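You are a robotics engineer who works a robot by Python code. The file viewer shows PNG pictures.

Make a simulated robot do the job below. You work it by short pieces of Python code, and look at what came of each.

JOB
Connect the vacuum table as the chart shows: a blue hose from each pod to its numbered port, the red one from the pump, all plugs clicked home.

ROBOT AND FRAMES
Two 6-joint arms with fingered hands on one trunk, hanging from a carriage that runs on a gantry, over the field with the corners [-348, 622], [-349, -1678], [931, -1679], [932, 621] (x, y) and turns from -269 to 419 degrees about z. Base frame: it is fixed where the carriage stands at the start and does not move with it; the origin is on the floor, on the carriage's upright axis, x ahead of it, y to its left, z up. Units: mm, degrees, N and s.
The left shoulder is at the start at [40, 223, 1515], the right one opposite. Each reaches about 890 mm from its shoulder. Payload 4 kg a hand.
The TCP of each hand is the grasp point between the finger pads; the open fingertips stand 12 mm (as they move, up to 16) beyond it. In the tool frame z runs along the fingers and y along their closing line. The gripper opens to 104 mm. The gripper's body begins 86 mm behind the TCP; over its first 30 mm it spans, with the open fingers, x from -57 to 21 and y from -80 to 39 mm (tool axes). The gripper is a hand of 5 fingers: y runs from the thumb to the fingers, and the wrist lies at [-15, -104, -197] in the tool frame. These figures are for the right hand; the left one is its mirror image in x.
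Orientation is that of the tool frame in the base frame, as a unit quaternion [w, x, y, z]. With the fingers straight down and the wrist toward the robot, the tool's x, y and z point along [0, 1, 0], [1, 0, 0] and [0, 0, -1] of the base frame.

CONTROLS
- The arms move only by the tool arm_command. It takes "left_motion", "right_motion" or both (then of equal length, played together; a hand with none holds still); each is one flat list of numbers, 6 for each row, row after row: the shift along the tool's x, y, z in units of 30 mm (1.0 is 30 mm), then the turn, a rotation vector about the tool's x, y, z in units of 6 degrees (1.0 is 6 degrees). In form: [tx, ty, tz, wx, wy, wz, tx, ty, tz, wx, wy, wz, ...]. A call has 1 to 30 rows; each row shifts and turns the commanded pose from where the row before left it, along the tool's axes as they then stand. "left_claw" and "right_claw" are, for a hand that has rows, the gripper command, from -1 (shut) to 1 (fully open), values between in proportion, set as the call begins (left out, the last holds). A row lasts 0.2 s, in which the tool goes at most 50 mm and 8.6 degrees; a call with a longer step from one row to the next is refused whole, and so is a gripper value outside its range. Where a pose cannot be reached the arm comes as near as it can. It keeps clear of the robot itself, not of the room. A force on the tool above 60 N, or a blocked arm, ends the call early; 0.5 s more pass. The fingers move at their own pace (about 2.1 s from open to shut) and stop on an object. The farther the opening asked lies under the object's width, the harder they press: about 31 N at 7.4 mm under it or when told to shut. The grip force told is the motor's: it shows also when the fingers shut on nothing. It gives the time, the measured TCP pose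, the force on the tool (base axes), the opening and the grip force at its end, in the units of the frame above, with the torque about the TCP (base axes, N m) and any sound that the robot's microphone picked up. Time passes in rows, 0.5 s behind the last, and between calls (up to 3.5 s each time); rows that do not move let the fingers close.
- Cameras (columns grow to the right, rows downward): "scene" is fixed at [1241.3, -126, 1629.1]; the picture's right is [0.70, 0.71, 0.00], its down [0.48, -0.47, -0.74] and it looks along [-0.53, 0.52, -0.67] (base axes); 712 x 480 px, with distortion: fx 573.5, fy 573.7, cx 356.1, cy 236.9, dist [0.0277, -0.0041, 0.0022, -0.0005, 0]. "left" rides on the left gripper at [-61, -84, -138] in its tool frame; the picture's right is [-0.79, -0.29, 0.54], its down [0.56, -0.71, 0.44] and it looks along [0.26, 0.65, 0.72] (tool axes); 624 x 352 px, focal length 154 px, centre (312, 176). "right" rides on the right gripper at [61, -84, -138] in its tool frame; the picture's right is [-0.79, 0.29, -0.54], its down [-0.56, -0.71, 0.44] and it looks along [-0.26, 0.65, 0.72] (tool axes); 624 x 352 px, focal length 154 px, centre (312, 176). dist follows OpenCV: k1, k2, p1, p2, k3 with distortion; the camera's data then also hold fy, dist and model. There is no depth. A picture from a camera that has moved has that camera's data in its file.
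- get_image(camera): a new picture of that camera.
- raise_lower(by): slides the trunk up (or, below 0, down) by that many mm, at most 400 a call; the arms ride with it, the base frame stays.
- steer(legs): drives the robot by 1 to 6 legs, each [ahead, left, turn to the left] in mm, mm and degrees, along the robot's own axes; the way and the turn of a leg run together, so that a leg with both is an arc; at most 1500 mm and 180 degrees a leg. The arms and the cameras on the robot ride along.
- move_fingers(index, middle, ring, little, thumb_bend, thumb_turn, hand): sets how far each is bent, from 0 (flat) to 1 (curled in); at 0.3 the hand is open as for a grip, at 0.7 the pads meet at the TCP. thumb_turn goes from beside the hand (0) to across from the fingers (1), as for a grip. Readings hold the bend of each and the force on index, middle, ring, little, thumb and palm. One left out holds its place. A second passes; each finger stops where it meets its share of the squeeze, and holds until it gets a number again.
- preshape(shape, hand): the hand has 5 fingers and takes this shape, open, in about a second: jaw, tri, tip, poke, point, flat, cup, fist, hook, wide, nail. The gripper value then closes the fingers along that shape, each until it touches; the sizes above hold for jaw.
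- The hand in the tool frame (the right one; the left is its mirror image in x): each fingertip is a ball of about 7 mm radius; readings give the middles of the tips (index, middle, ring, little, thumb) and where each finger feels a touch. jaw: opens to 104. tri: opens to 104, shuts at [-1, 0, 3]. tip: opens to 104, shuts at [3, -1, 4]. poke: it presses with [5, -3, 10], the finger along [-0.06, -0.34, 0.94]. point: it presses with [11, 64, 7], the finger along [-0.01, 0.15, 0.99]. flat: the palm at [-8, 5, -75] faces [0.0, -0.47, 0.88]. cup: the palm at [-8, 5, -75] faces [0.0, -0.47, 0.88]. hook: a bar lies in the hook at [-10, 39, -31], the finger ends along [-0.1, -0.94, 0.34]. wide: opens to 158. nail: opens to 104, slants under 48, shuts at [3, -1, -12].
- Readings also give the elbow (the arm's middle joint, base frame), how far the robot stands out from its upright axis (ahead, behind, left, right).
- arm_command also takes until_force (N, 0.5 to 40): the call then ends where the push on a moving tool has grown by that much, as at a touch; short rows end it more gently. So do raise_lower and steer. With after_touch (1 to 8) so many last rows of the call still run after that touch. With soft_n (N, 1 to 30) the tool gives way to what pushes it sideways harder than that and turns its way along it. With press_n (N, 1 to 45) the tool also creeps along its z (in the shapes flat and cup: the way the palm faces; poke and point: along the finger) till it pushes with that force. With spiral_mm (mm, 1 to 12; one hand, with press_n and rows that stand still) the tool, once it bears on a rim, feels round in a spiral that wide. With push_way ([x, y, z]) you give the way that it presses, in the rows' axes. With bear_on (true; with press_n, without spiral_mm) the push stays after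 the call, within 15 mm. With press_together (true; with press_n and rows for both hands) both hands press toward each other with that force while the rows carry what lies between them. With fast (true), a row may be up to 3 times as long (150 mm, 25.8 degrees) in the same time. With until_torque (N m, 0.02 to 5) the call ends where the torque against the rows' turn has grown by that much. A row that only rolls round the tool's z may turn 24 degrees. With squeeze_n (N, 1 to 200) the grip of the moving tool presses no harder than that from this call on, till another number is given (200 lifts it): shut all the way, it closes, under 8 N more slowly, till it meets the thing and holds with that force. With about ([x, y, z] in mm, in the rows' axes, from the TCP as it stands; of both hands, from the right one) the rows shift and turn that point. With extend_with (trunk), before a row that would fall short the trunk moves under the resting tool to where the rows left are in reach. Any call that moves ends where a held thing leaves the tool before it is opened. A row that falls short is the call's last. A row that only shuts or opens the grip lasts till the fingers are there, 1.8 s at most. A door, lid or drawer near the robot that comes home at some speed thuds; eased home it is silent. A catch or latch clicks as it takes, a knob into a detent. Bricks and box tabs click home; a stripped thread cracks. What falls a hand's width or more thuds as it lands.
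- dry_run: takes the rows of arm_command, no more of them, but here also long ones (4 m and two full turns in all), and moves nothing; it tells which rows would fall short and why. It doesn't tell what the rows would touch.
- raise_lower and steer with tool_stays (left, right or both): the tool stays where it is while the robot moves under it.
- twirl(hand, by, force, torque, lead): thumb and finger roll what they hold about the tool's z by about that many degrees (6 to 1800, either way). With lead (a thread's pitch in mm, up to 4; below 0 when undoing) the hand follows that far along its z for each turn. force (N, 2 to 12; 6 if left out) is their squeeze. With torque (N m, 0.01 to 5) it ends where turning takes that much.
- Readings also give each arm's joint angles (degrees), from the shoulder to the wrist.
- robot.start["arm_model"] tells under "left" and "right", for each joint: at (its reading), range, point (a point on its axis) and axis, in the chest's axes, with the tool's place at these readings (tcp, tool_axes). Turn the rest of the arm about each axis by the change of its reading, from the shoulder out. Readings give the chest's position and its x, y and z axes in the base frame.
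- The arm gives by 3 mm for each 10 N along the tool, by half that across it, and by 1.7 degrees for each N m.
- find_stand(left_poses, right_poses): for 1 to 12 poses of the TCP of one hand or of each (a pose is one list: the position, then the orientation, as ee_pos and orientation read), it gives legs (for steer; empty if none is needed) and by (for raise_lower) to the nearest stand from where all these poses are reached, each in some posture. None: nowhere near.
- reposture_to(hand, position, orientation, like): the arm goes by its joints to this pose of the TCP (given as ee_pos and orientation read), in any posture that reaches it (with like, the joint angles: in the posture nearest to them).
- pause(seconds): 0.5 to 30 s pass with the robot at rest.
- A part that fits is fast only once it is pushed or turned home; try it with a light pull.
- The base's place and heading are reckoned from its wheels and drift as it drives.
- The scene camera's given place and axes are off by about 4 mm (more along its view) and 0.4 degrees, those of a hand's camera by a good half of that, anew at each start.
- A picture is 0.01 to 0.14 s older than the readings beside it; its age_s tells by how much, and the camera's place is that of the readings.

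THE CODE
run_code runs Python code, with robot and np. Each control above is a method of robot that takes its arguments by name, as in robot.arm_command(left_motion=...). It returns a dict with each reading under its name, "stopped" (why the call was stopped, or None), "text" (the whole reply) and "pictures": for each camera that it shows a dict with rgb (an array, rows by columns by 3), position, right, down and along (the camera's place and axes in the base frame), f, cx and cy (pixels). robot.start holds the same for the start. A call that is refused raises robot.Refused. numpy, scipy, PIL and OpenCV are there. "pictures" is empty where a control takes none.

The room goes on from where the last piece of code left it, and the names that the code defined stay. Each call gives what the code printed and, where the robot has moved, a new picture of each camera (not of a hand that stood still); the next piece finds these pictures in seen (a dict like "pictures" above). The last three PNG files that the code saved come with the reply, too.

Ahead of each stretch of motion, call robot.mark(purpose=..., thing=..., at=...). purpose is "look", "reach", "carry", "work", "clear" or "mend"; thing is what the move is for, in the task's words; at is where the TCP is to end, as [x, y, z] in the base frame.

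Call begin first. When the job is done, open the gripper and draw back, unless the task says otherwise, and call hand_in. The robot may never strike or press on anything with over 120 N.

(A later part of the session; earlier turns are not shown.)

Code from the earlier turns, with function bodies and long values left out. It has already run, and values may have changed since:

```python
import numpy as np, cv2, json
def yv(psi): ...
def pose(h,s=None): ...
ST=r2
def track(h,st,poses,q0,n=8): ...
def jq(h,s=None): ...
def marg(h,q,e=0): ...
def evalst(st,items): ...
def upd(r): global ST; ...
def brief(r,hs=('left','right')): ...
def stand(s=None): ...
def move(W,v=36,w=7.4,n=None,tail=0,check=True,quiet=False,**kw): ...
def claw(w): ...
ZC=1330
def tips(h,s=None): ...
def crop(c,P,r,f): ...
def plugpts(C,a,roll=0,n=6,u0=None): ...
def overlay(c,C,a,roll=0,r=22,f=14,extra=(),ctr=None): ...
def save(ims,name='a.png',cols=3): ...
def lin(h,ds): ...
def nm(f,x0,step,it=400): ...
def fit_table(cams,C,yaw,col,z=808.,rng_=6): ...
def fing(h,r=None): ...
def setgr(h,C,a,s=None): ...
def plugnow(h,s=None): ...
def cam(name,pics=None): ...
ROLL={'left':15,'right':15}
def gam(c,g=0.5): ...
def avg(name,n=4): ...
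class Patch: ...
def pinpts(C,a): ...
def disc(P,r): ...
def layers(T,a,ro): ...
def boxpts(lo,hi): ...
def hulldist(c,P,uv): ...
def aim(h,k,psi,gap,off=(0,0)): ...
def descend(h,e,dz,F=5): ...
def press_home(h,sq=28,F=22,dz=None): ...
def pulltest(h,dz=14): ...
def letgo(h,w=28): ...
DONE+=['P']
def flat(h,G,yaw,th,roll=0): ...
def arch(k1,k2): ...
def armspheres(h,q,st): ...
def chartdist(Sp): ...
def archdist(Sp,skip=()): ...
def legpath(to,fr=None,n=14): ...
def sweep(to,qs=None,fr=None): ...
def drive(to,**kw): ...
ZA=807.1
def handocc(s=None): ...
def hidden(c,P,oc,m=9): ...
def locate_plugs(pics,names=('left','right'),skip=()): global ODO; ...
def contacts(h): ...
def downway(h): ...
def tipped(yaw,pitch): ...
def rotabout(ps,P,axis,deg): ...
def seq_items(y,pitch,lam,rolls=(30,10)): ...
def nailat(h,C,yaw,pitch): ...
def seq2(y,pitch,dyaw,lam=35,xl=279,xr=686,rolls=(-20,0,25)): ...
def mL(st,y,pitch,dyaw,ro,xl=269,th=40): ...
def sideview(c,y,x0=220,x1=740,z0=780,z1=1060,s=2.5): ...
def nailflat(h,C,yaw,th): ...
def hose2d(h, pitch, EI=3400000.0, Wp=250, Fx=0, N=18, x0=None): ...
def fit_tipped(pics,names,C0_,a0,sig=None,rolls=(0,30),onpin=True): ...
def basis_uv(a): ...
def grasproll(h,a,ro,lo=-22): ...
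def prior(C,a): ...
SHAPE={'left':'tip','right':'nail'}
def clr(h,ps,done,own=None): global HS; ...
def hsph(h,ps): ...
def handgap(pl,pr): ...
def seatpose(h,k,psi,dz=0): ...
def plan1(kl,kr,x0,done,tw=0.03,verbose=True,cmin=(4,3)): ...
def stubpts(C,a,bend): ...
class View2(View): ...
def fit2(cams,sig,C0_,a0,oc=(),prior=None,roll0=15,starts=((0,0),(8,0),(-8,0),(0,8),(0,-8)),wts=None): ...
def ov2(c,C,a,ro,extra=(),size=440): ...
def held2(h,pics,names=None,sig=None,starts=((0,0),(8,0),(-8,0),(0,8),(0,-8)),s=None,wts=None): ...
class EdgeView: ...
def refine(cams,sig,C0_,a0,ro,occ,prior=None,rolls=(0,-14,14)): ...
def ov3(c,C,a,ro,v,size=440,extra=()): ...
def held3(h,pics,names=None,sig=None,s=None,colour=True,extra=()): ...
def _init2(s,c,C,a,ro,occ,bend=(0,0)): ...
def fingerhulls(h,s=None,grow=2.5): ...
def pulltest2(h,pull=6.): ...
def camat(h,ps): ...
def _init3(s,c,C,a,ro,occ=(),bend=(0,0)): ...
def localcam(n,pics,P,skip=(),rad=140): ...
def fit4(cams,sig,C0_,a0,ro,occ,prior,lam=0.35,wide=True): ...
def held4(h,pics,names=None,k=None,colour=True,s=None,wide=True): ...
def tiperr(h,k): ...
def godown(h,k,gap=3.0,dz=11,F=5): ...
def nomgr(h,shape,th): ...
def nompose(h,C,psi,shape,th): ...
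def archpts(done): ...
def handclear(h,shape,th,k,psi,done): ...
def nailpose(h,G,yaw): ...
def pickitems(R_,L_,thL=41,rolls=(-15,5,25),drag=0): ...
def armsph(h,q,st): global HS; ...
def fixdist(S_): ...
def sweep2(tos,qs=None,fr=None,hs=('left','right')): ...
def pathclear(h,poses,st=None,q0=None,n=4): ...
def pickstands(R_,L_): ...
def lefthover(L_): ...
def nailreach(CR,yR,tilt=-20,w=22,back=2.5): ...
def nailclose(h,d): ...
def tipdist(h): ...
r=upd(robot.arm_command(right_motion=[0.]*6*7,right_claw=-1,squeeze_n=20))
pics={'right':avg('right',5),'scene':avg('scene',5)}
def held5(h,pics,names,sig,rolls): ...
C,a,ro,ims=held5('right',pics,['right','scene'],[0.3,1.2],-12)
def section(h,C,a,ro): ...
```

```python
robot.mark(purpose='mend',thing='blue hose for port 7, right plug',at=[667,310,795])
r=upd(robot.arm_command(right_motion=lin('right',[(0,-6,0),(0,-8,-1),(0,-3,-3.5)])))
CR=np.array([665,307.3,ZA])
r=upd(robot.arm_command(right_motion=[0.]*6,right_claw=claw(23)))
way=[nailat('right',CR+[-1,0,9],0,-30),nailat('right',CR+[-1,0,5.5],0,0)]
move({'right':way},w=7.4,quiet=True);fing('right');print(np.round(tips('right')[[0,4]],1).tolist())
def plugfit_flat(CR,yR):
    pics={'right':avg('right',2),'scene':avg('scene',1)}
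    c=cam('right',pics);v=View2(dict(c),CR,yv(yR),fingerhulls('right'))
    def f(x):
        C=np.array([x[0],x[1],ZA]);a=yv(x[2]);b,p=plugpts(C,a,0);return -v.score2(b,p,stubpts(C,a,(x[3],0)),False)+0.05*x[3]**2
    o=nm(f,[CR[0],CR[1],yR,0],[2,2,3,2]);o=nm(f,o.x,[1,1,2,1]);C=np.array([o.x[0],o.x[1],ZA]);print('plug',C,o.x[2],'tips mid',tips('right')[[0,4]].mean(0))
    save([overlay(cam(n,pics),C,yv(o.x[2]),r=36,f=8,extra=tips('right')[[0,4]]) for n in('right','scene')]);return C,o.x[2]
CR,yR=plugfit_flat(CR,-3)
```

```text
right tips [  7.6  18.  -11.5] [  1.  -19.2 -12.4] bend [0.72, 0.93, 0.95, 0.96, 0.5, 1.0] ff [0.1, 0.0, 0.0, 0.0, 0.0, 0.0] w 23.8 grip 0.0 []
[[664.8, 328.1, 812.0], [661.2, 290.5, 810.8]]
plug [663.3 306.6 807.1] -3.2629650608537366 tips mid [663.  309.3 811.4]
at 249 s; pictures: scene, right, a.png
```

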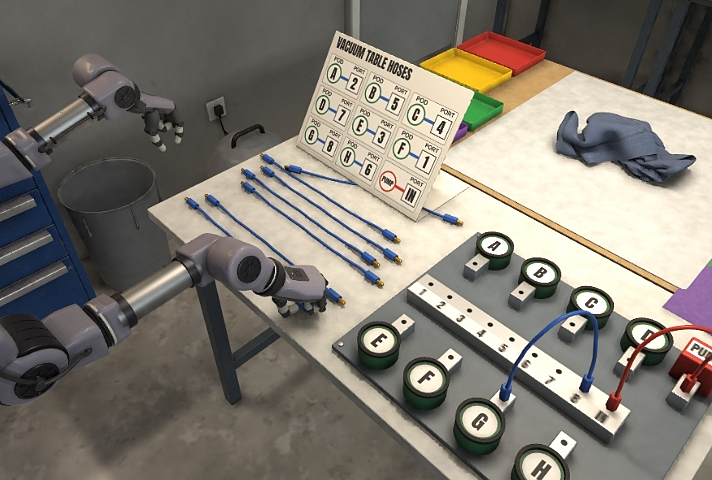

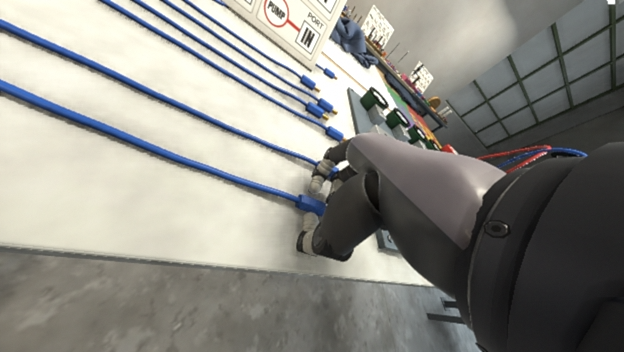

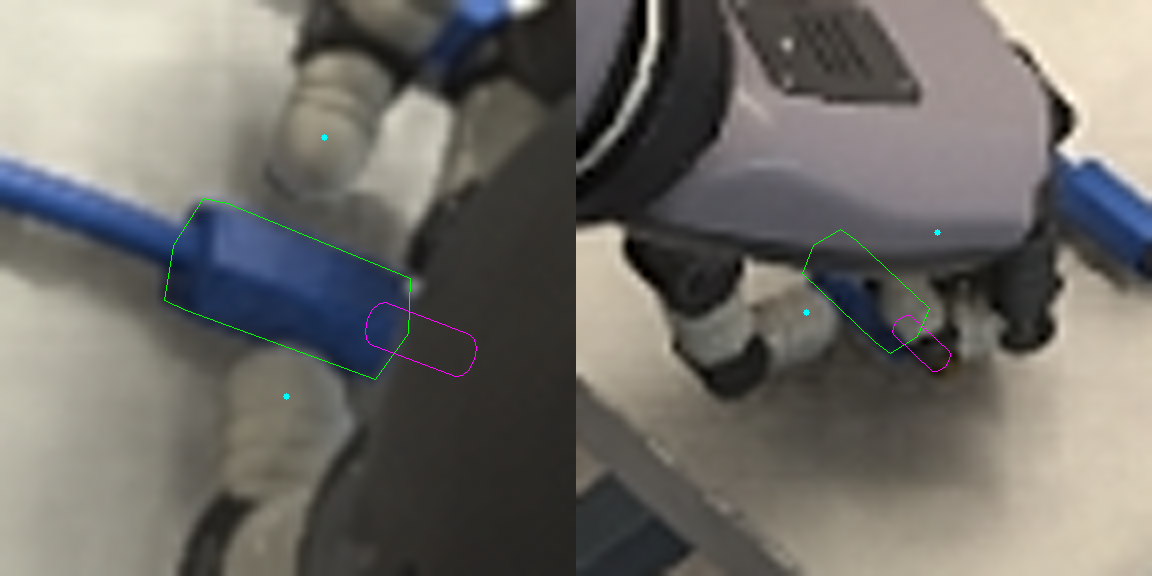

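```python
def nailclose(h,d,F=4):
    dz=tips(h)[0][2]-807.0
    r=upd(robot.arm_command(**{h+'_motion':lin(h,[(d[0],d[1],-dz*0.4),(0,0,-dz*0.35)]+[(0,0,0)]*2)},press_n=F,push_way=downway(h)))
    print('F',r[h+'_contact_force'],np.round(tips(h)[[0,4]],1).tolist(),r[h+'_finger forces'],r['time_s'])
    for k in range(2):
        if tips(h)[0][2]<808.0: break
        r=upd(robot.arm_command(**{h+'_motion':[0.]*6*2},press_n=F+2+2*k,push_way=downway(h)))
        print('F',r[h+'_contact_force'],np.round(tips(h)[[0,4]],1).tolist(),r[h+'_finger forces'],r['time_s'])
    r=upd(robot.arm_command(**{h+'_motion':[0.]*6*6,h+'_claw':-1},squeeze_n=5,press_n=F,push_way=downway(h)));brief(r,[h]);fing(h);contacts(h);print(tips(h)[[0,4]],'dist %.1f'%tipdist(h))
nailclose('right',(-0.5,-3.2))
```

```text
F [0.4, -1.1, 4.7] [[665.5, 325.2, 807.6], [661.4, 287.5, 807.4]] [0.1, 0.1, 0.0, 0.0, 4.7, 0.1] 250.5
t 252.6 stopped: None | base [434.4, -292.3, 92.2] chest [435.5, -294.0, 1330.4]
  right pos [668.2, 306.5, 794.6] F [-0.3, -2.8, 4.9] M [-0.05, 0.01, 0.0] w 13.0 grip 5.2 ff [4.0, 0.0, 0.0, 0.0, 8.2, 0.0] q [ 16.1  -5.5  71.8 -20.7 -50.4  25.7]
   > right_touch: [[5.6, 5.4, -11.8], -, -, -, [2.3, -14.7, -9.1]]
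   > right joints allow a turn about the tool's z of: [90.0, -110.0]
right tips [  7.4  11.7 -12. ] [  1.8 -16.3 -14.2] bend [0.74, 0.99, 1.0, 1.0, 0.5, 1.0] ff [4.0, 0.0, 0.0, 0.0, 8.2, 0.0] w 13.0 grip 5.2 ['right_touch: [[5.6, 5.4, -11.8], -, -, -, [2.3, -14.7, -9.1]]']
span 20.5 idx n [ 0.1 -6.5 -0.6] thumb n [-0.1  2.  -5. ] pts [664.2 312.5 806.8] [662.1 292.4 802.9]
[[664.2 319.  807.3]
 [662.1 290.5 807.9]] dist 28.6
at 253 s; pictures: scene, right
```

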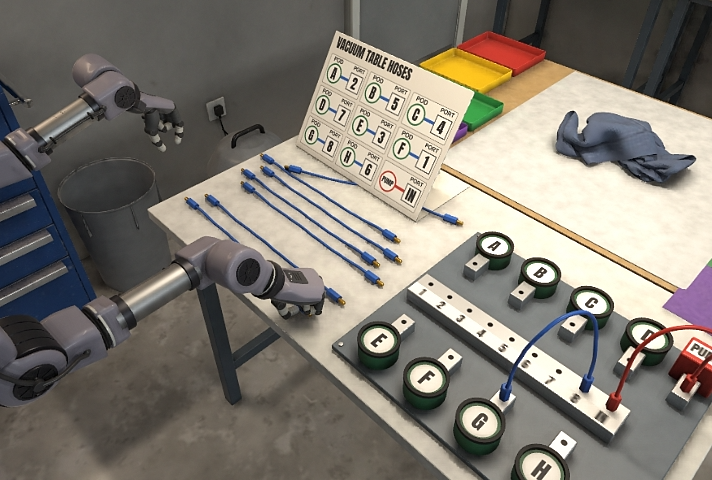

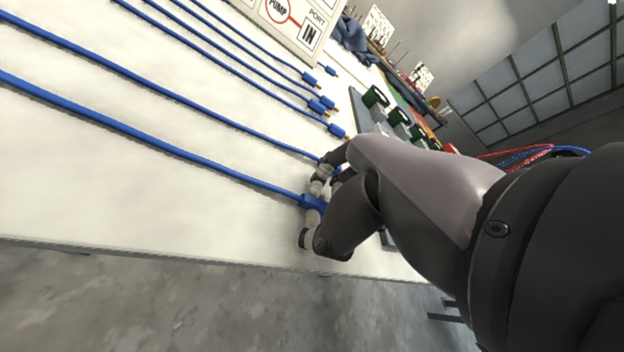

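```python
def leanback(tilt=-50,z1=7,z2=4.5,yaw=0):
    G0=pose('right')[0]+pose('right')[1]@np.array([3.8,-1.8,-12.5]);G0[2]=ZA
    way=[nailat('right',G0+[0,0,z1],yaw,-3),nailat('right',G0+[0,0,z1+1],yaw,tilt*0.35),nailat('right',G0+[0,0,z1],yaw,tilt*0.7),nailat('right',G0+[0,0,z2],yaw,tilt)]
    pathclear('right',[pose('right')]+way,n=2)
    move({'right':way},v=6,w=6.5);fing('right');contacts('right');print(tips('right')[[0,4]],'dist %.1f'%tipdist('right'))
robot.mark(purpose='work',thing='lean the hand back to a pen grip on the plug',at=[676,306,806])
leanback(yaw=-2)
pics={'right':avg('right',3),'scene':avg('scene',3)};G=tips('right')[[0,4]].mean(0)
setgr('right',G+[1,0,0],tipped(-2,-12))
save([crop(gam(cam(n,pics),0.6),G,22,14)[0] for n in('right','scene')])
```

```text
path right margin 1.0 arches [330, 331, 333, 338, 343, 350, 358, 366, 374] fixed [-16, -13, -9, -9, -9, -9, -10, -12, -14] chart 290
t 254.9 stopped: None | base [434.4, -292.3, 92.2] chest [435.5, -293.9, 1330.4]
  right pos [675.3, 305.8, 805.7] F [0.0, -0.1, 3.5] M [-0.02, 0.07, -0.01] w 11.1 grip 4.8 ff [4.1, 0.1, 0.0, 0.1, 5.0, 0.0] q [ 23.4 -12.   37.7 -93.9 -57.4  59.3]
   > right_touch: [[5.6, 4.5, -8.6], -, -, -, [0.7, -10.9, -7.9]]
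   > right joints allow a turn about the tool's z of: [20.0, -110.0]
right tips [  7.    9.3 -12.3] [  0.9 -15.1 -14.1] bend [0.74, 1.0, 1.0, 1.0, 0.5, 1.0] ff [4.1, 0.1, 0.0, 0.1, 5.0, 0.0] w 11.1 grip 4.8 ['right_touch: [[5.6, 4.5, -8.6], -, -, -, [0.7, -10.9, -7.9]]']
span 16.2 idx n [ 2.9 -4.9 -2.6] thumb n [ 5.6  4.1 -2.8] pts [666.  311.6 808.3] [666.9 295.4 807.5]
[[663.2 316.5 810.8]
 [661.3 291.3 810.3]] dist 25.2
at 255 s; pictures: scene, right, a.png
```

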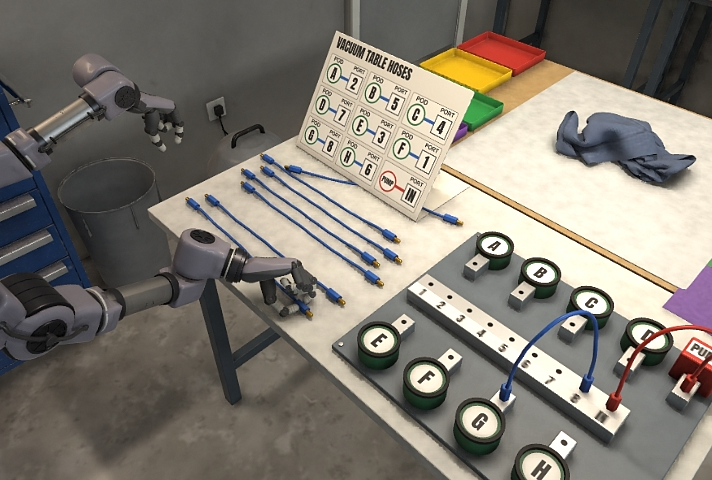

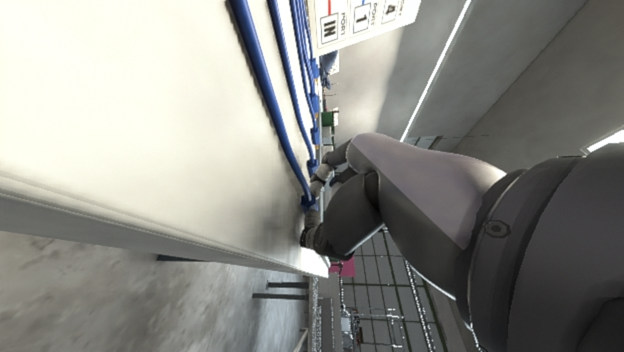

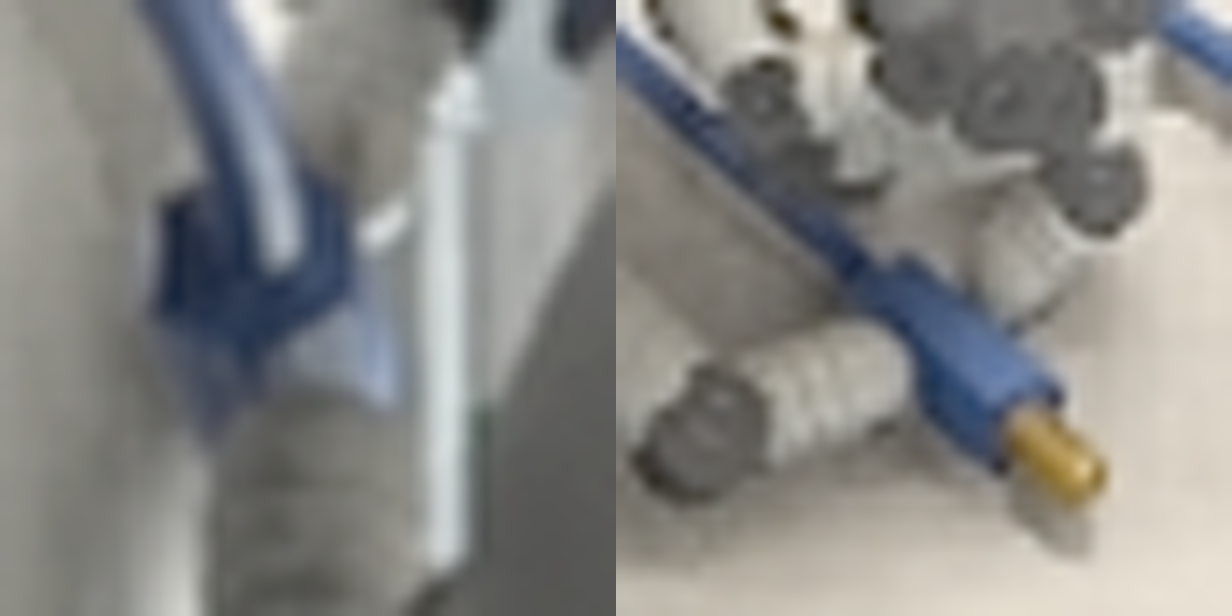

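```python
pics={'left':avg('left',3),'right':avg('right',3),'scene':avg('scene',2)}
CL,yL,sc=fit_table([cam('left',pics)],(257,326),180,'blue',ZA,5);print(CL,yL,sc)
st=stand()
def rollabout(ps,C,a,deg): return rotabout(ps,np.array(C,float),a,deg)
aL=yv(yL)
for sgn in (1,-1):
    way=[pose('left'),nailat('left',CL+[0,0,35],yL,0),nailat('left',CL,yL,0),nailat('left',CL+[0,0,14],yL,-4),rollabout(nailat('left',CL+[0,0,22],yL,-8),CL+[0,0,22],(1,0,0),-32*sgn)]
    t=track('left',st,way,jq('left'),2);print(sgn,[round(float(marg('left',q[:6],q[6])),1) for q in t],t[-1])
SHAPE['left']='nail'
for th in (30,35,40): print('left nail',th,' '.join('%d:%.0f/%.0f'%(p,*handclear('left','nail',th,'D',p,DONE+['7'])) for p in range(-30,91,15)))
SHAPE['left']='tip'
save([overlay(cam('left',pics),CL,aL,r=36,f=8)])
```

```text
[260.8 326.2 807.1] 178.44294884861952 482.7461678820299
1 [14.0, 5.5, -1.8, -1.1, -0.4, -1.1, -1.9, 2.4, -50.0] [ 55.  -14.2  12.2 -26.7 -64.1  27.4   1.7]
-1 [14.0, 5.5, -1.8, -1.1, -0.4, -1.1, -1.9, -3.0, 2.6] [  12.    -8.5   55.7 -113.3  -17.8  112.2    0. ]
left nail 30 -30:-4/27 -15:5/29 0:6/25 15:6/29 30:5/38 45:5/49 60:5/45 75:5/35 90:4/26
left nail 35 -30:-8/27 -15:1/27 0:1/25 15:1/29 30:1/39 45:1/50 60:2/54 75:2/40 90:3/32
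left nail 40 -30:-12/26 -15:-5/26 0:-5/24 15:-5/30 30:-5/40 45:-5/50 60:-2/59 75:-1/47 90:0/33
at 255 s; pictures: a.png
```

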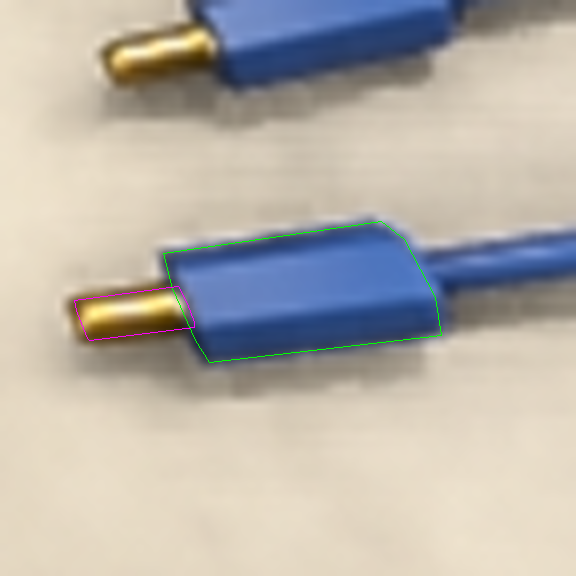

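```python
def twistpose(CL,yL,roll,dy,dz=22,pitch=-8):
    Q=np.array([CL[0],CL[1]+dy,ZA+dz]);return rotabout(nailat('left',Q,yL,pitch),Q,-yv(yL),-roll)
def items_tw(R_,L_,roll,dy,shape='nail',th=39):
    rp=nailat('right',(R_[0],R_[1],808.5),0,th-90) if shape=='nail' else flat('right',(R_[0]-3,R_[1],809.5),0,th)
    return [('right',[rp],[25,-11,35,-94,-56,60]),('left',[nailat('left',(L_[0],L_[1],ZA),180,0),twistpose(L_,180,roll/2,dy/2,16,-4),twistpose(L_,180,roll,dy)],[25,-10,60,-25,-48,28])]
for shape,R_,L_ in(('nail',(663,306),(261,326)),('tip',(686,366),(278,366))):
  for zc in (1290,1330):
    for roll,dy in((30,0),(30,-40),(-30,0),(-30,30)):
        it=items_tw(R_,L_,roll,dy,shape)
        o=nm(lambda x:-evalst((x[0],x[1],x[2],zc),it)[0],(L_[0]+205,R_[1]-630,92),[20,20,3],70);st=(*o.x,zc)
        print(shape,zc,roll,dy,np.round(o.x,1),round(-o.fun,1),[[round(float(marg(h,q)),1) for q in evalst(st,[(h,p,q0)])[1]] for h,p,q0 in it],evalst(st,it)[1][-1])
```

```text
nail 1290 30 0 [ 448.1 -318.2   92.5] 1.4 [[1.4], [1.4, 5.7, 1.6]] [ 61.6 -13.5   6.7 -26.4 -63.4  28.9]
nail 1290 30 -40 [ 452.6 -353.3   91.9] 6.5 [[6.5], [6.5, 8.6, 6.8]] [ 54.  -13.   22.3 -26.1 -70.6  24.5]
nail 1290 -30 0 [ 449.8 -340.6   86.5] 4.2 [[4.2], [7.8, 4.2, 4.2]] [ 15.8  -6.1  60.1 -80.7 -22.7  83.4]
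nail 1290 -30 30 [ 429.7 -339.4   85.1] 4.6 [[4.6], [6.7, 4.6, 4.7]] [ 20.8  -5.7  52.6 -86.1 -24.   90.4]
nail 1330 30 0 [ 432.  -315.    86.9] 4.5 [[4.5], [4.5, 7.5, 5.6]] [ 52.1  -9.8  18.7 -25.6 -66.   29. ]
nail 1330 30 -40 [ 476.  -328.    94.7] 5.5 [[5.5], [5.5, 7.2, 5.9]] [ 51.2 -13.3  19.6 -27.6 -65.   24.5]
nail 1330 -30 0 [ 459.3 -312.8   87.7] 3.4 [[3.4], [6.4, 3.7, 3.4]] [ 12.7  -4.2  56.6 -95.8 -20.1 100.8]
nail 1330 -30 30 [ 436.5 -346.8   94.8] 4.1 [[4.1], [6.1, 4.1, 4.3]] [  35.2   -8.    21.9 -129.1  -22.9  132.5]
tip 1290 30 0 [ 466.5 -289.3   89. ] 4.9 [[5.0], [5.0, 9.1, 4.9]] [ 57.1 -10.2  16.7 -24.5 -68.2  26.3]
tip 1290 30 -40 [ 501.3 -297.9   94.7] 5.9 [[5.9], [5.9, 7.9, 9.0]] [ 50.6 -13.2  28.9 -26.  -72.7  20.1]
tip 1290 -30 0 [ 493.1 -284.5   89.3] 3.4 [[3.5], [7.1, 3.5, 3.4]] [ 14.3  -6.3  62.3 -77.7 -20.2  79.2]
tip 1290 -30 30 [ 473.5 -290.8   88.8] 3.6 [[3.6], [5.9, 3.8, 3.6]] [ 21.2  -6.2  51.9 -87.  -20.8  89.7]
tip 1330 30 0 [ 483.4 -264.9   91.2] 4.1 [[4.2], [4.2, 7.1, 4.1]] [ 54.2 -10.7  14.4 -26.1 -63.   26.9]
tip 1330 30 -40 [ 536.3 -271.2   98.5] 4.8 [[4.8], [5.8, 7.2, 7.2]] [ 49.2 -13.2  23.7 -26.9 -65.6  19.3]
tip 1330 -30 0 [ 481.7 -257.5   88.5] 3.1 [[3.1], [5.1, 3.1, 3.1]] [ 10.3  -4.6  59.8 -94.4 -19.3  98.5]
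tip 1330 -30 30 [ 476.2 -258.2   88.2] 3.3 [[3.3], [4.8, 3.3, 3.3]] [ 16.1  -4.   52.  -99.1 -19.8 104.4]
at 255 s; pictures: none, as the robot has not moved
```

```python
Sx=(446,-320,88.5,ZC);it=items_tw((663,306),(261,326),30,-20);print([[round(float(marg(h,q)),1) for q in evalst(Sx,[(h,p,q0)])[1]] for h,p,q0 in it])
robot.mark(purpose='mend',thing='blue hose for pod D and port 7',at=[256,326,795])
r=upd(robot.arm_command(right_motion=lin('right',[(0,0,0),(0,1.5,2),(0,1.5,3),(0,0,1)]),right_claw=claw(28)));fing('right')
drive(Sx[:3],tool_stays='right')
r=upd(robot.preshape(shape='nail',hand='left'));SHAPE['left']='nail';brief(r)
pics={'left':avg('left',3),'right':avg('right',3),'scene':avg('scene',2)}
CL,yL,sc=fit_table([cam('left',pics)],CL,yL,'blue',ZA,5);print(CL,yL,sc)
save([overlay(cam('left',pics),CL,yv(yL),r=36,f=8),crop(gam(cam('right',pics),0.6),tips('right')[[0,4]].mean(0),36,8)[0]])
```

```text
[[3.5], [5.2, 7.2, 9.0]]
right tips [  8.3  19.2 -10.9] [ -0.1 -22.2 -13.2] bend [0.71, 0.93, 0.95, 0.96, 0.5, 1.0] ff [0.0, 0.0, 0.0, 0.0, 0.1, 0.0] w 27.7 grip 0.1 []
t 258.4 stopped: None | base [445.8, -317.6, 88.5] chest [445.7, -319.2, 1330.7]
[ 445.7 -319.2   88.5 1330.7]
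t 259.3 stopped: None | base [445.8, -317.7, 88.5] chest [445.6, -319.3, 1330.7]
  left pos [203.1, 346.6, 907.0] F [-0.5, -0.3, -0.5] M [0.02, 0.03, -0.03] w 95.7 grip 0.0 ff [0.0, 0.1, 0.0, 0.0, 0.0, 0.1] q [ 32.   -2.6  71.7  -7.7 -67.7  15.5]
  right pos [674.9, 308.0, 810.4] F [-0.6, -0.2, 0.8] M [-0.01, 0.01, -0.01] w 27.3 grip 0.0 ff [0.0, 0.0, 0.2, 0.0, 0.1, 0.0] q [  37.3  -14.2   13.8 -100.   -58.5   70.4]
[260.8 325.8 807.1] 178.347963012732 312.9369678775397
at 263 s; pictures: scene, right, left, a.png
```

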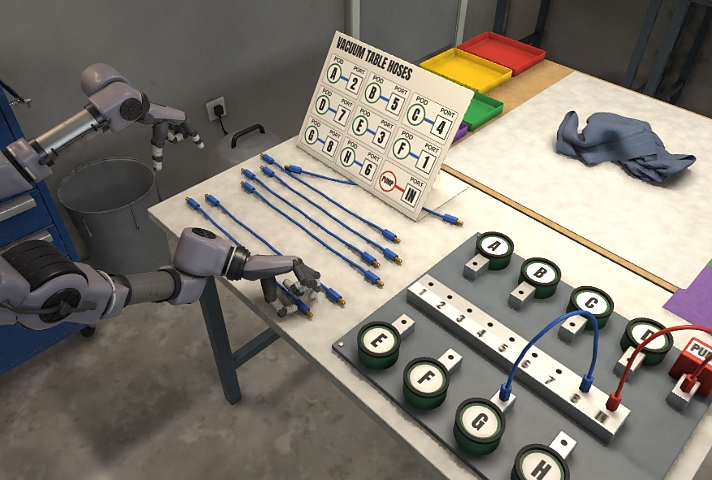

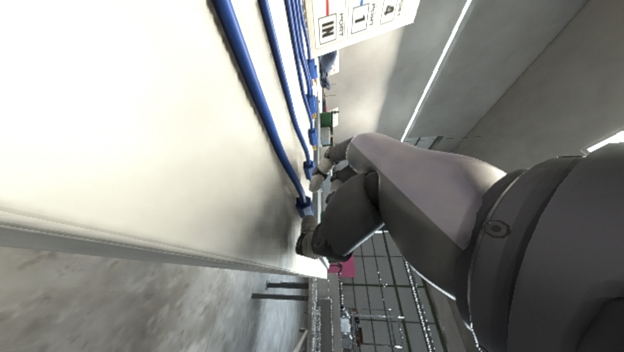

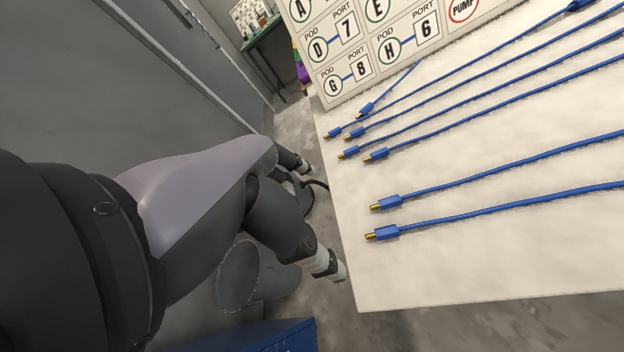

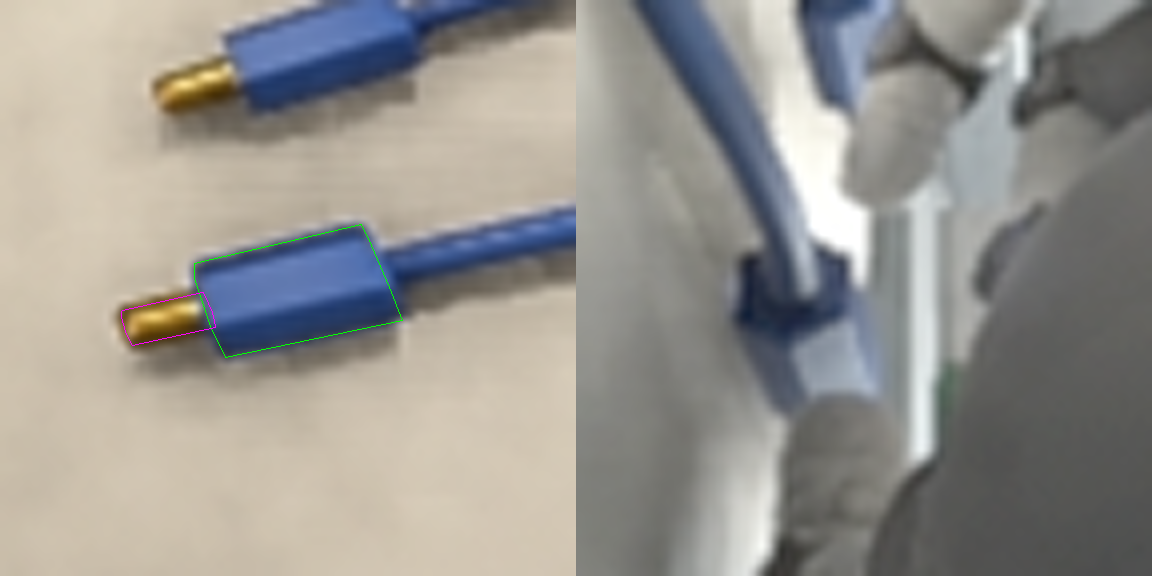

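```python
def plugfit_flat(h,C0_,y0,show_=True):
    pics={h:avg(h,2),'scene':avg('scene',1)}
    c=cam(h,pics);v=View2(dict(c),C0_,yv(y0),fingerhulls(h))
    def f(x):
        C=np.array([x[0],x[1],ZA]);a=yv(x[2]);b,p=plugpts(C,a,0);return -v.score2(b,p,stubpts(C,a,(x[3],0)),False)+0.05*x[3]**2+0.1*(x[2]-y0)**2
    o=nm(f,[C0_[0],C0_[1],y0,0],[2,2,3,2]);o=nm(f,o.x,[1,1,2,1]);C=np.array([o.x[0],o.x[1],ZA]);print('plug',C,round(o.x[2],1),'tips mid',tips(h)[[0,4]].mean(0))
    if show_: save([overlay(cam(n,pics),C,yv(o.x[2]),r=36,f=8,extra=tips(h)[[0,4]]) for n in(h,'scene')])
    return C,o.x[2]
robot.mark(purpose='reach',thing='blue hose for pod D, left plug',at=[254,326,795])
G=CL+yv(yL)*3.5;way=[nailat('left',G+[-2,0,32],yL,0),nailat('left',G+[0,-1,6],yL,0)]
pathclear('left',[pose('left')]+way)
move({'left':way},n=10,left_claw=claw(22),quiet=True);fing('left');print(np.round(tips('left')[[0,4]],1).tolist())
CL,yL=plugfit_flat('left',CL,yL)
```

```text
path left margin 5.0 arches [773, 755, 738, 721, 706, 705, 705, 704, 704] fixed [96, 76, 56, 35, 15, 8, 2, -4, -10] chart 272
left tips [ -7.2  16.9 -12.4] [  0.  -19.1 -13.7] bend [0.72, 0.93, 0.95, 0.96, 0.5, 1.0] ff [0.0, 0.0, 0.0, 0.0, 0.0, 0.0] w 21.7 grip 0.1 []
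[[258.5, 345.0, 814.1], [260.2, 308.3, 813.2]]
plug [259.8 327.5 807.1] 178.6 tips mid [259.4 326.6 813.6]
at 266 s; pictures: scene, left, a.png
```

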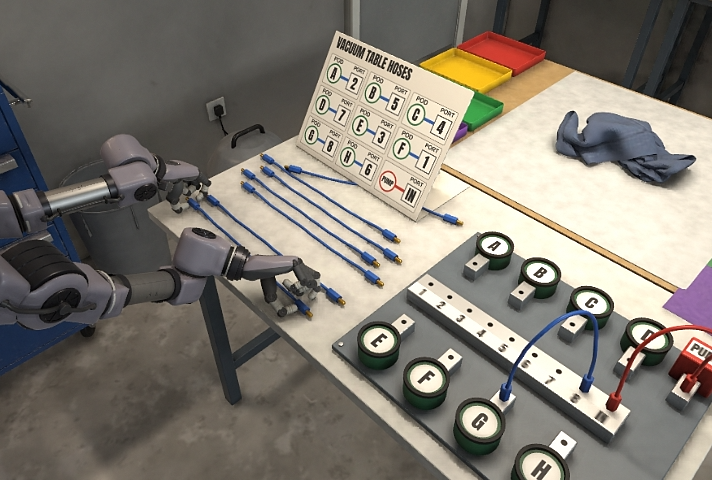

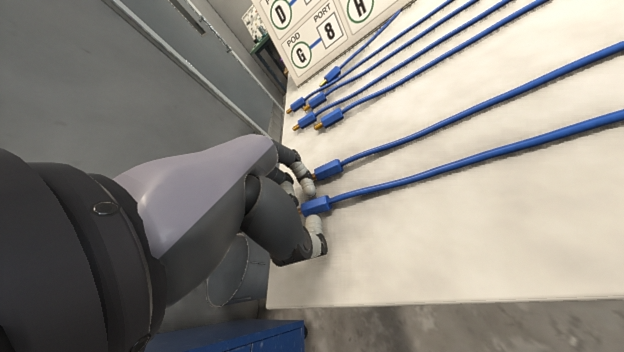

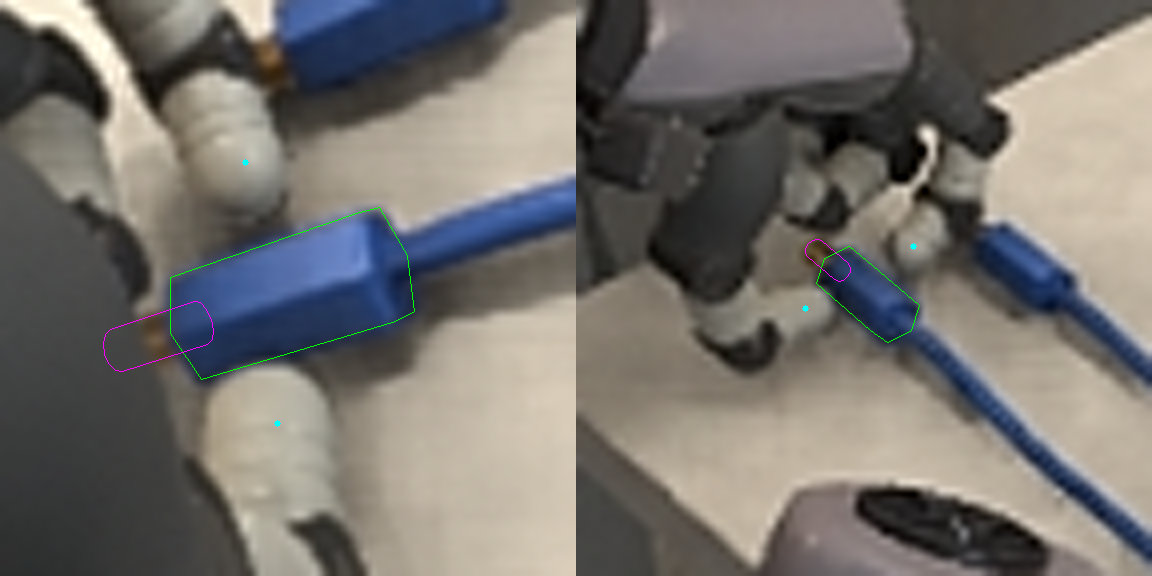

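```python
nailclose('left',(-2.8,-0.3))
```

```text
F [0.5, -1.5, 4.7] [[254.2, 346.0, 808.6], [255.4, 310.0, 807.8]] [0.0, 0.0, 0.0, 0.0, 5.2, 0.1] 267.0
F [0.0, -1.9, 6.4] [[254.3, 346.5, 809.6], [255.3, 311.7, 808.2]] [0.1, 0.1, 0.0, 0.0, 6.6, 0.0] 267.8
F [0.3, -2.2, 8.4] [[254.4, 346.7, 809.4], [255.9, 309.4, 808.6]] [0.1, 0.1, 0.0, 0.1, 8.2, 0.0] 268.3
t 270.5 stopped: None | base [445.8, -317.7, 88.5] chest [445.5, -319.2, 1330.6]
  left pos [252.0, 327.3, 793.8] F [0.5, -0.4, 2.3] M [-0.05, -0.02, 0.01] w 12.6 grip 4.7 ff [3.9, 0.0, 0.0, 0.1, 6.2, 0.0] q [ 26.1  -9.   55.5 -26.1 -44.7  29.5]
   > left_touch: [[-6.5, 5.8, -11.3], -, -, -, [-2.3, -12.4, -11.6]]
   > left joints allow a turn about the tool's z of: [80.0, -60.0]
left tips [ -7.6  10.8 -12.1] [  0.2 -15.8 -14. ] bend [0.74, 0.99, 1.0, 1.0, 0.5, 1.0] ff [3.9, 0.0, 0.0, 0.1, 6.2, 0.0] w 12.6 grip 4.7 ['left_touch: [[-6.5, 5.8, -11.3], -, -, -, [-2.3, -12.4, -11.6]]']
span 18.7 idx n [ 0.1 -5.1 -1.1] thumb n [ 1.6  4.  -2.2] pts [256.9 333.8 805.5] [257.2 315.1 804.7]
[[256.8 338.9 806.6]
 [255.6 311.1 806.8]] dist 27.8
at 271 s; pictures: scene, left
```

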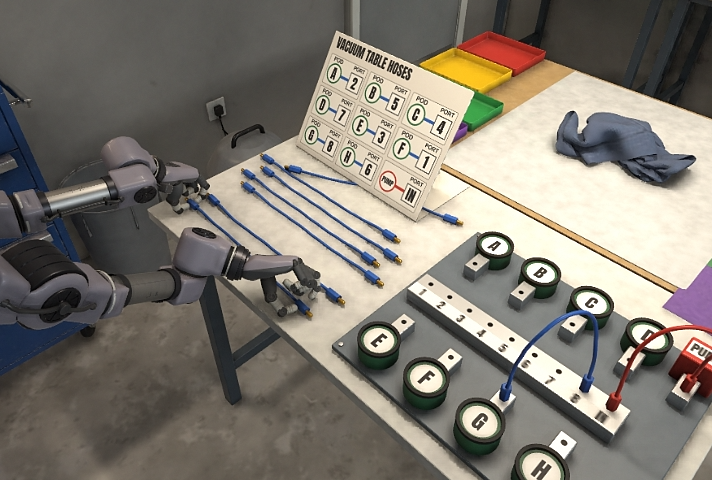

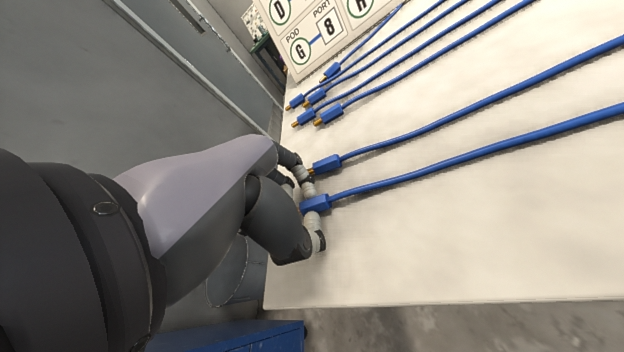

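```python
GL=tips('left')[[0,4]].mean(0);GL=pose('left')[0]+pose('left')[1]@np.array([-3.8,-1.8,-12.5]);GL[2]=ZA;print(GL)
way=[nailat('left',GL+[0,0,9],yL,-2),twistpose(GL,yL,12,-8,18,-6),twistpose(GL,yL,31,-20,22,-8)]
robot.mark(purpose='work',thing='twist the blue hose so its right plug shows its flats',at=np.round(way[-1][0]).tolist())
pathclear('left',[pose('left')]+way,n=2)
move({'left':way},v=9,w=6.5);fing('left');contacts('left');print('dist %.1f'%tipdist('left'))
pics={'left':avg('left',3),'right':avg('right',4),'scene':avg('scene',4)}
def fit_lying(pics,names,sig,C0_,yaw,ro0,occ,lam=0.15):
    def prior(C,a): return 1.0*(C[2]-807.7)**2+(a[2]/0.03)**2+0.02*((C-C0_)@(C-C0_))
    cams=[gam(cam(n,pics),0.75) for n in names]
    C,a,ro,cs,vs=fit4(cams,sig,np.array(C0_,float)+[0,0,1],yv(yaw),ro0,occ,prior,lam=lam)
    for v,c in zip(vs,cs): v.c=c
    return C,a,ro,[ov3(c,C,a,ro,v,size=520,extra=tips('right')[[0,4]]) for c,v in zip(cs,vs)]
Cr,ar,ro,ims=fit_lying(pics,['right','scene'],[0.3,1.5],np.array([663,306,807.7]),-2,15,fingerhulls('right'));print('grasp roll',grasproll('right',ar,ro,-30))
save(ims)
```

```text
[256.1 325.7 807.1]
 path left margin 5.0 arches [705, 702, 700, 691, 682, 674, 667] fixed [-17, -12, -7, -3, -1, -2, -5] chart 270
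t 272.3 stopped: None | base [445.8, -317.7, 88.5] chest [445.6, -319.1, 1330.7]
  left pos [250.0, 301.5, 819.1] F [-0.3, 0.4, -0.5] M [-0.01, 0.0, 0.03] w 12.5 grip 5.3 ff [3.5, 0.0, 0.1, 0.1, 3.5, 0.0] q [ 47.4 -10.   28.  -25.2 -70.3  23.8]
   > left_touch: [[-6.1, 6.5, -10.6], -, -, -, [-2.2, -10.1, -12.4]]
   > left joints allow a turn about the tool's z of: [40.0, -10.0]
left tips [ -7.6  10.8 -12.1] [ -1.2 -16.4 -13.8] bend [0.74, 0.99, 1.0, 1.0, 0.5, 1.0] ff [3.5, 0.0, 0.1, 0.1, 3.5, 0.0] w 12.5 grip 5.3 ['left_touch: [[-6.1, 6.5, -10.6], -, -, -, [-2.2, -10.1, -12.4]]']
span 17.1 idx n [-0.6 -4.7  0.8] thumb n [-0.8  5.  -4.1] pts [255.8 313.  824.2] [256.5 298.7 833.6]
dist 28.0
fit C [664.7 307.5 808. ] axis [100.  -2.   0.] roll 27 offs [ 0.1 -0.1  0.5  0.7] score 308 | alts [(250, [-1.3, -1.1, 1.5]), (272, [0.7, 0.2, 0.1]), (276, [-0.1, 0.1, 0.1]), (257, [1.6, 0.2, 1.0])]
grasp roll -3.23705004830083
at 272 s; pictures: scene, left, a.png
```

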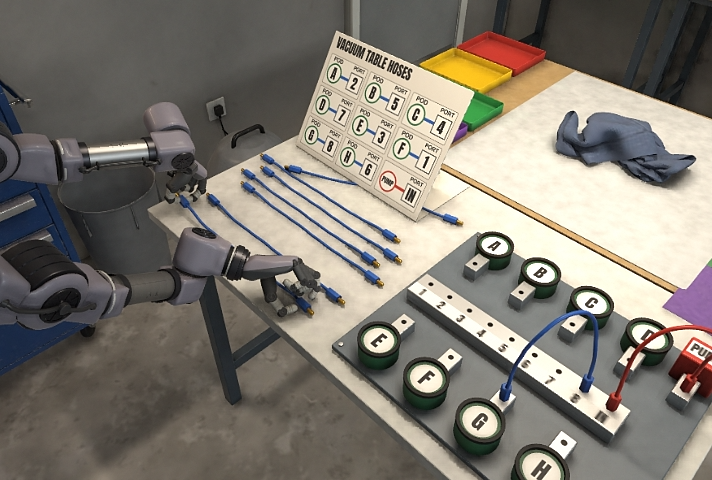

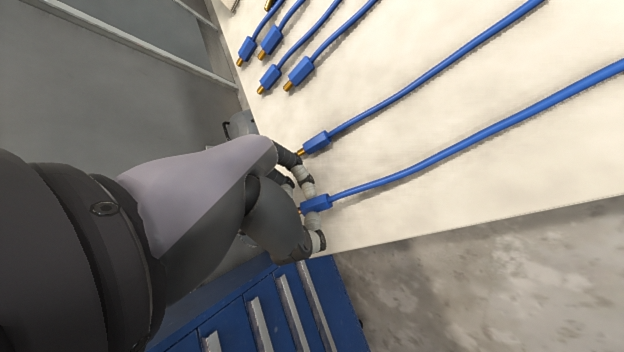

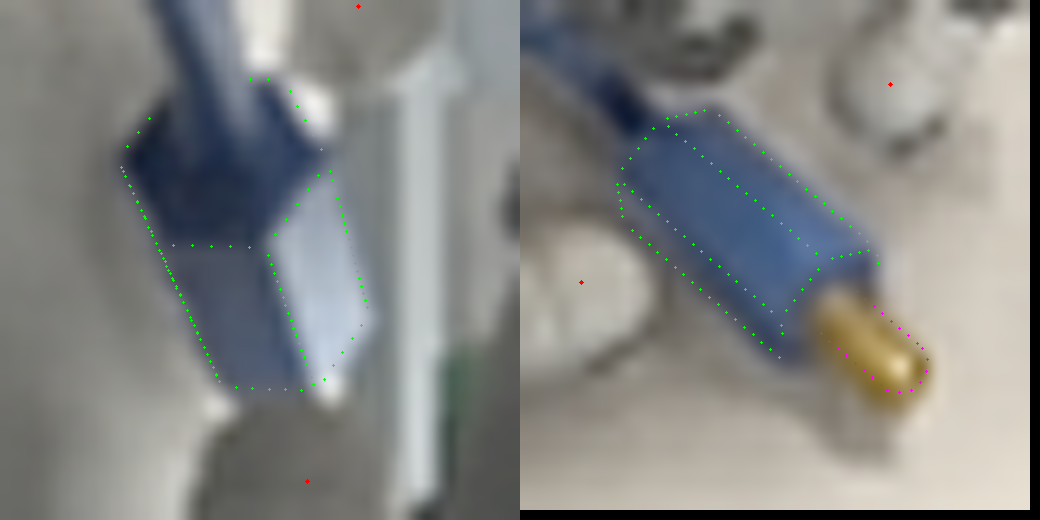

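```python
G=Cr-3.5*ar;G[2]=808.9
gp=nailat('right',G,-2,-51)
robot.mark(purpose='reach',thing='blue hose for port 7, right plug',at=np.round(gp[0]).tolist())
move({'right':[gp]},n=3,quiet=True,right_claw=claw(23));e=gp[0]-pose('right')[0];print(e,np.round(tips('right')[[0,4]],1).tolist(),ST['right_contact_force'])
r=upd(robot.arm_command(right_motion=lin('right',[e*0.8]+[(0,0,0)]*4),right_claw=-1,squeeze_n=16));brief(r,['right']);fing('right');contacts('right');print(tips('right')[[0,4]],'dist %.1f'%tipdist('right'))
setgr('right',Cr,ar)
pics={'right':avg('right',3),'scene':avg('scene',3)};G=tips('right')[[0,4]].mean(0)
save([crop(gam(cam(n,pics),0.6),G,22,14)[0] for n in('right','scene')])
```

```text
[-0.9  0.8 -0.5] [[662.5, 325.6, 810.6], [660.7, 289.1, 808.3]] [-0.9, -1.1, 1.9]
t 274.8 stopped: None | base [445.8, -317.7, 88.5] chest [445.6, -319.3, 1330.7]
  right pos [674.1, 307.8, 804.5] F [-0.6, 0.0, -0.6] M [0.03, -0.01, 0.02] w 9.9 grip 15.9 ff [12.3, 0.0, 0.0, 0.0, 12.3, 0.1] q [  40.7  -13.8    5.5 -102.9  -59.4   75.9]
   > left_touch: [[-6.6, 6.9, -11.4], -, -, -, [-1.4, -9.8, -12.1]]
   > right_touch: [[4.4, 6.3, -9.0], -, -, -, [2.2, -9.2, -10.0]]
   > right joints allow a turn about the tool's z of: [0.0, -80.0]
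right tips [  6.9  11.  -11.5] [  0.4 -14.  -13.5] bend [0.74, 0.98, 1.0, 1.0, 0.5, 1.0] ff [12.3, 0.0, 0.0, 0.0, 12.3, 0.1] w 9.9 grip 15.9 ['right_touch: [[4.4, 6.3, -9.0], -, -, -, [2.2, -9.2, -10.0]]']
span 15.7 idx n [ 2.7 -5.1 -0.9] thumb n [ 2.4  5.2 -2.3] pts [665.4 314.8 808.5] [663.5 299.3 806.9]
[[662.7 319.9 809.4]
 [661.2 294.1 809.2]] dist 25.9
at 275 s; pictures: scene, right, a.png
```

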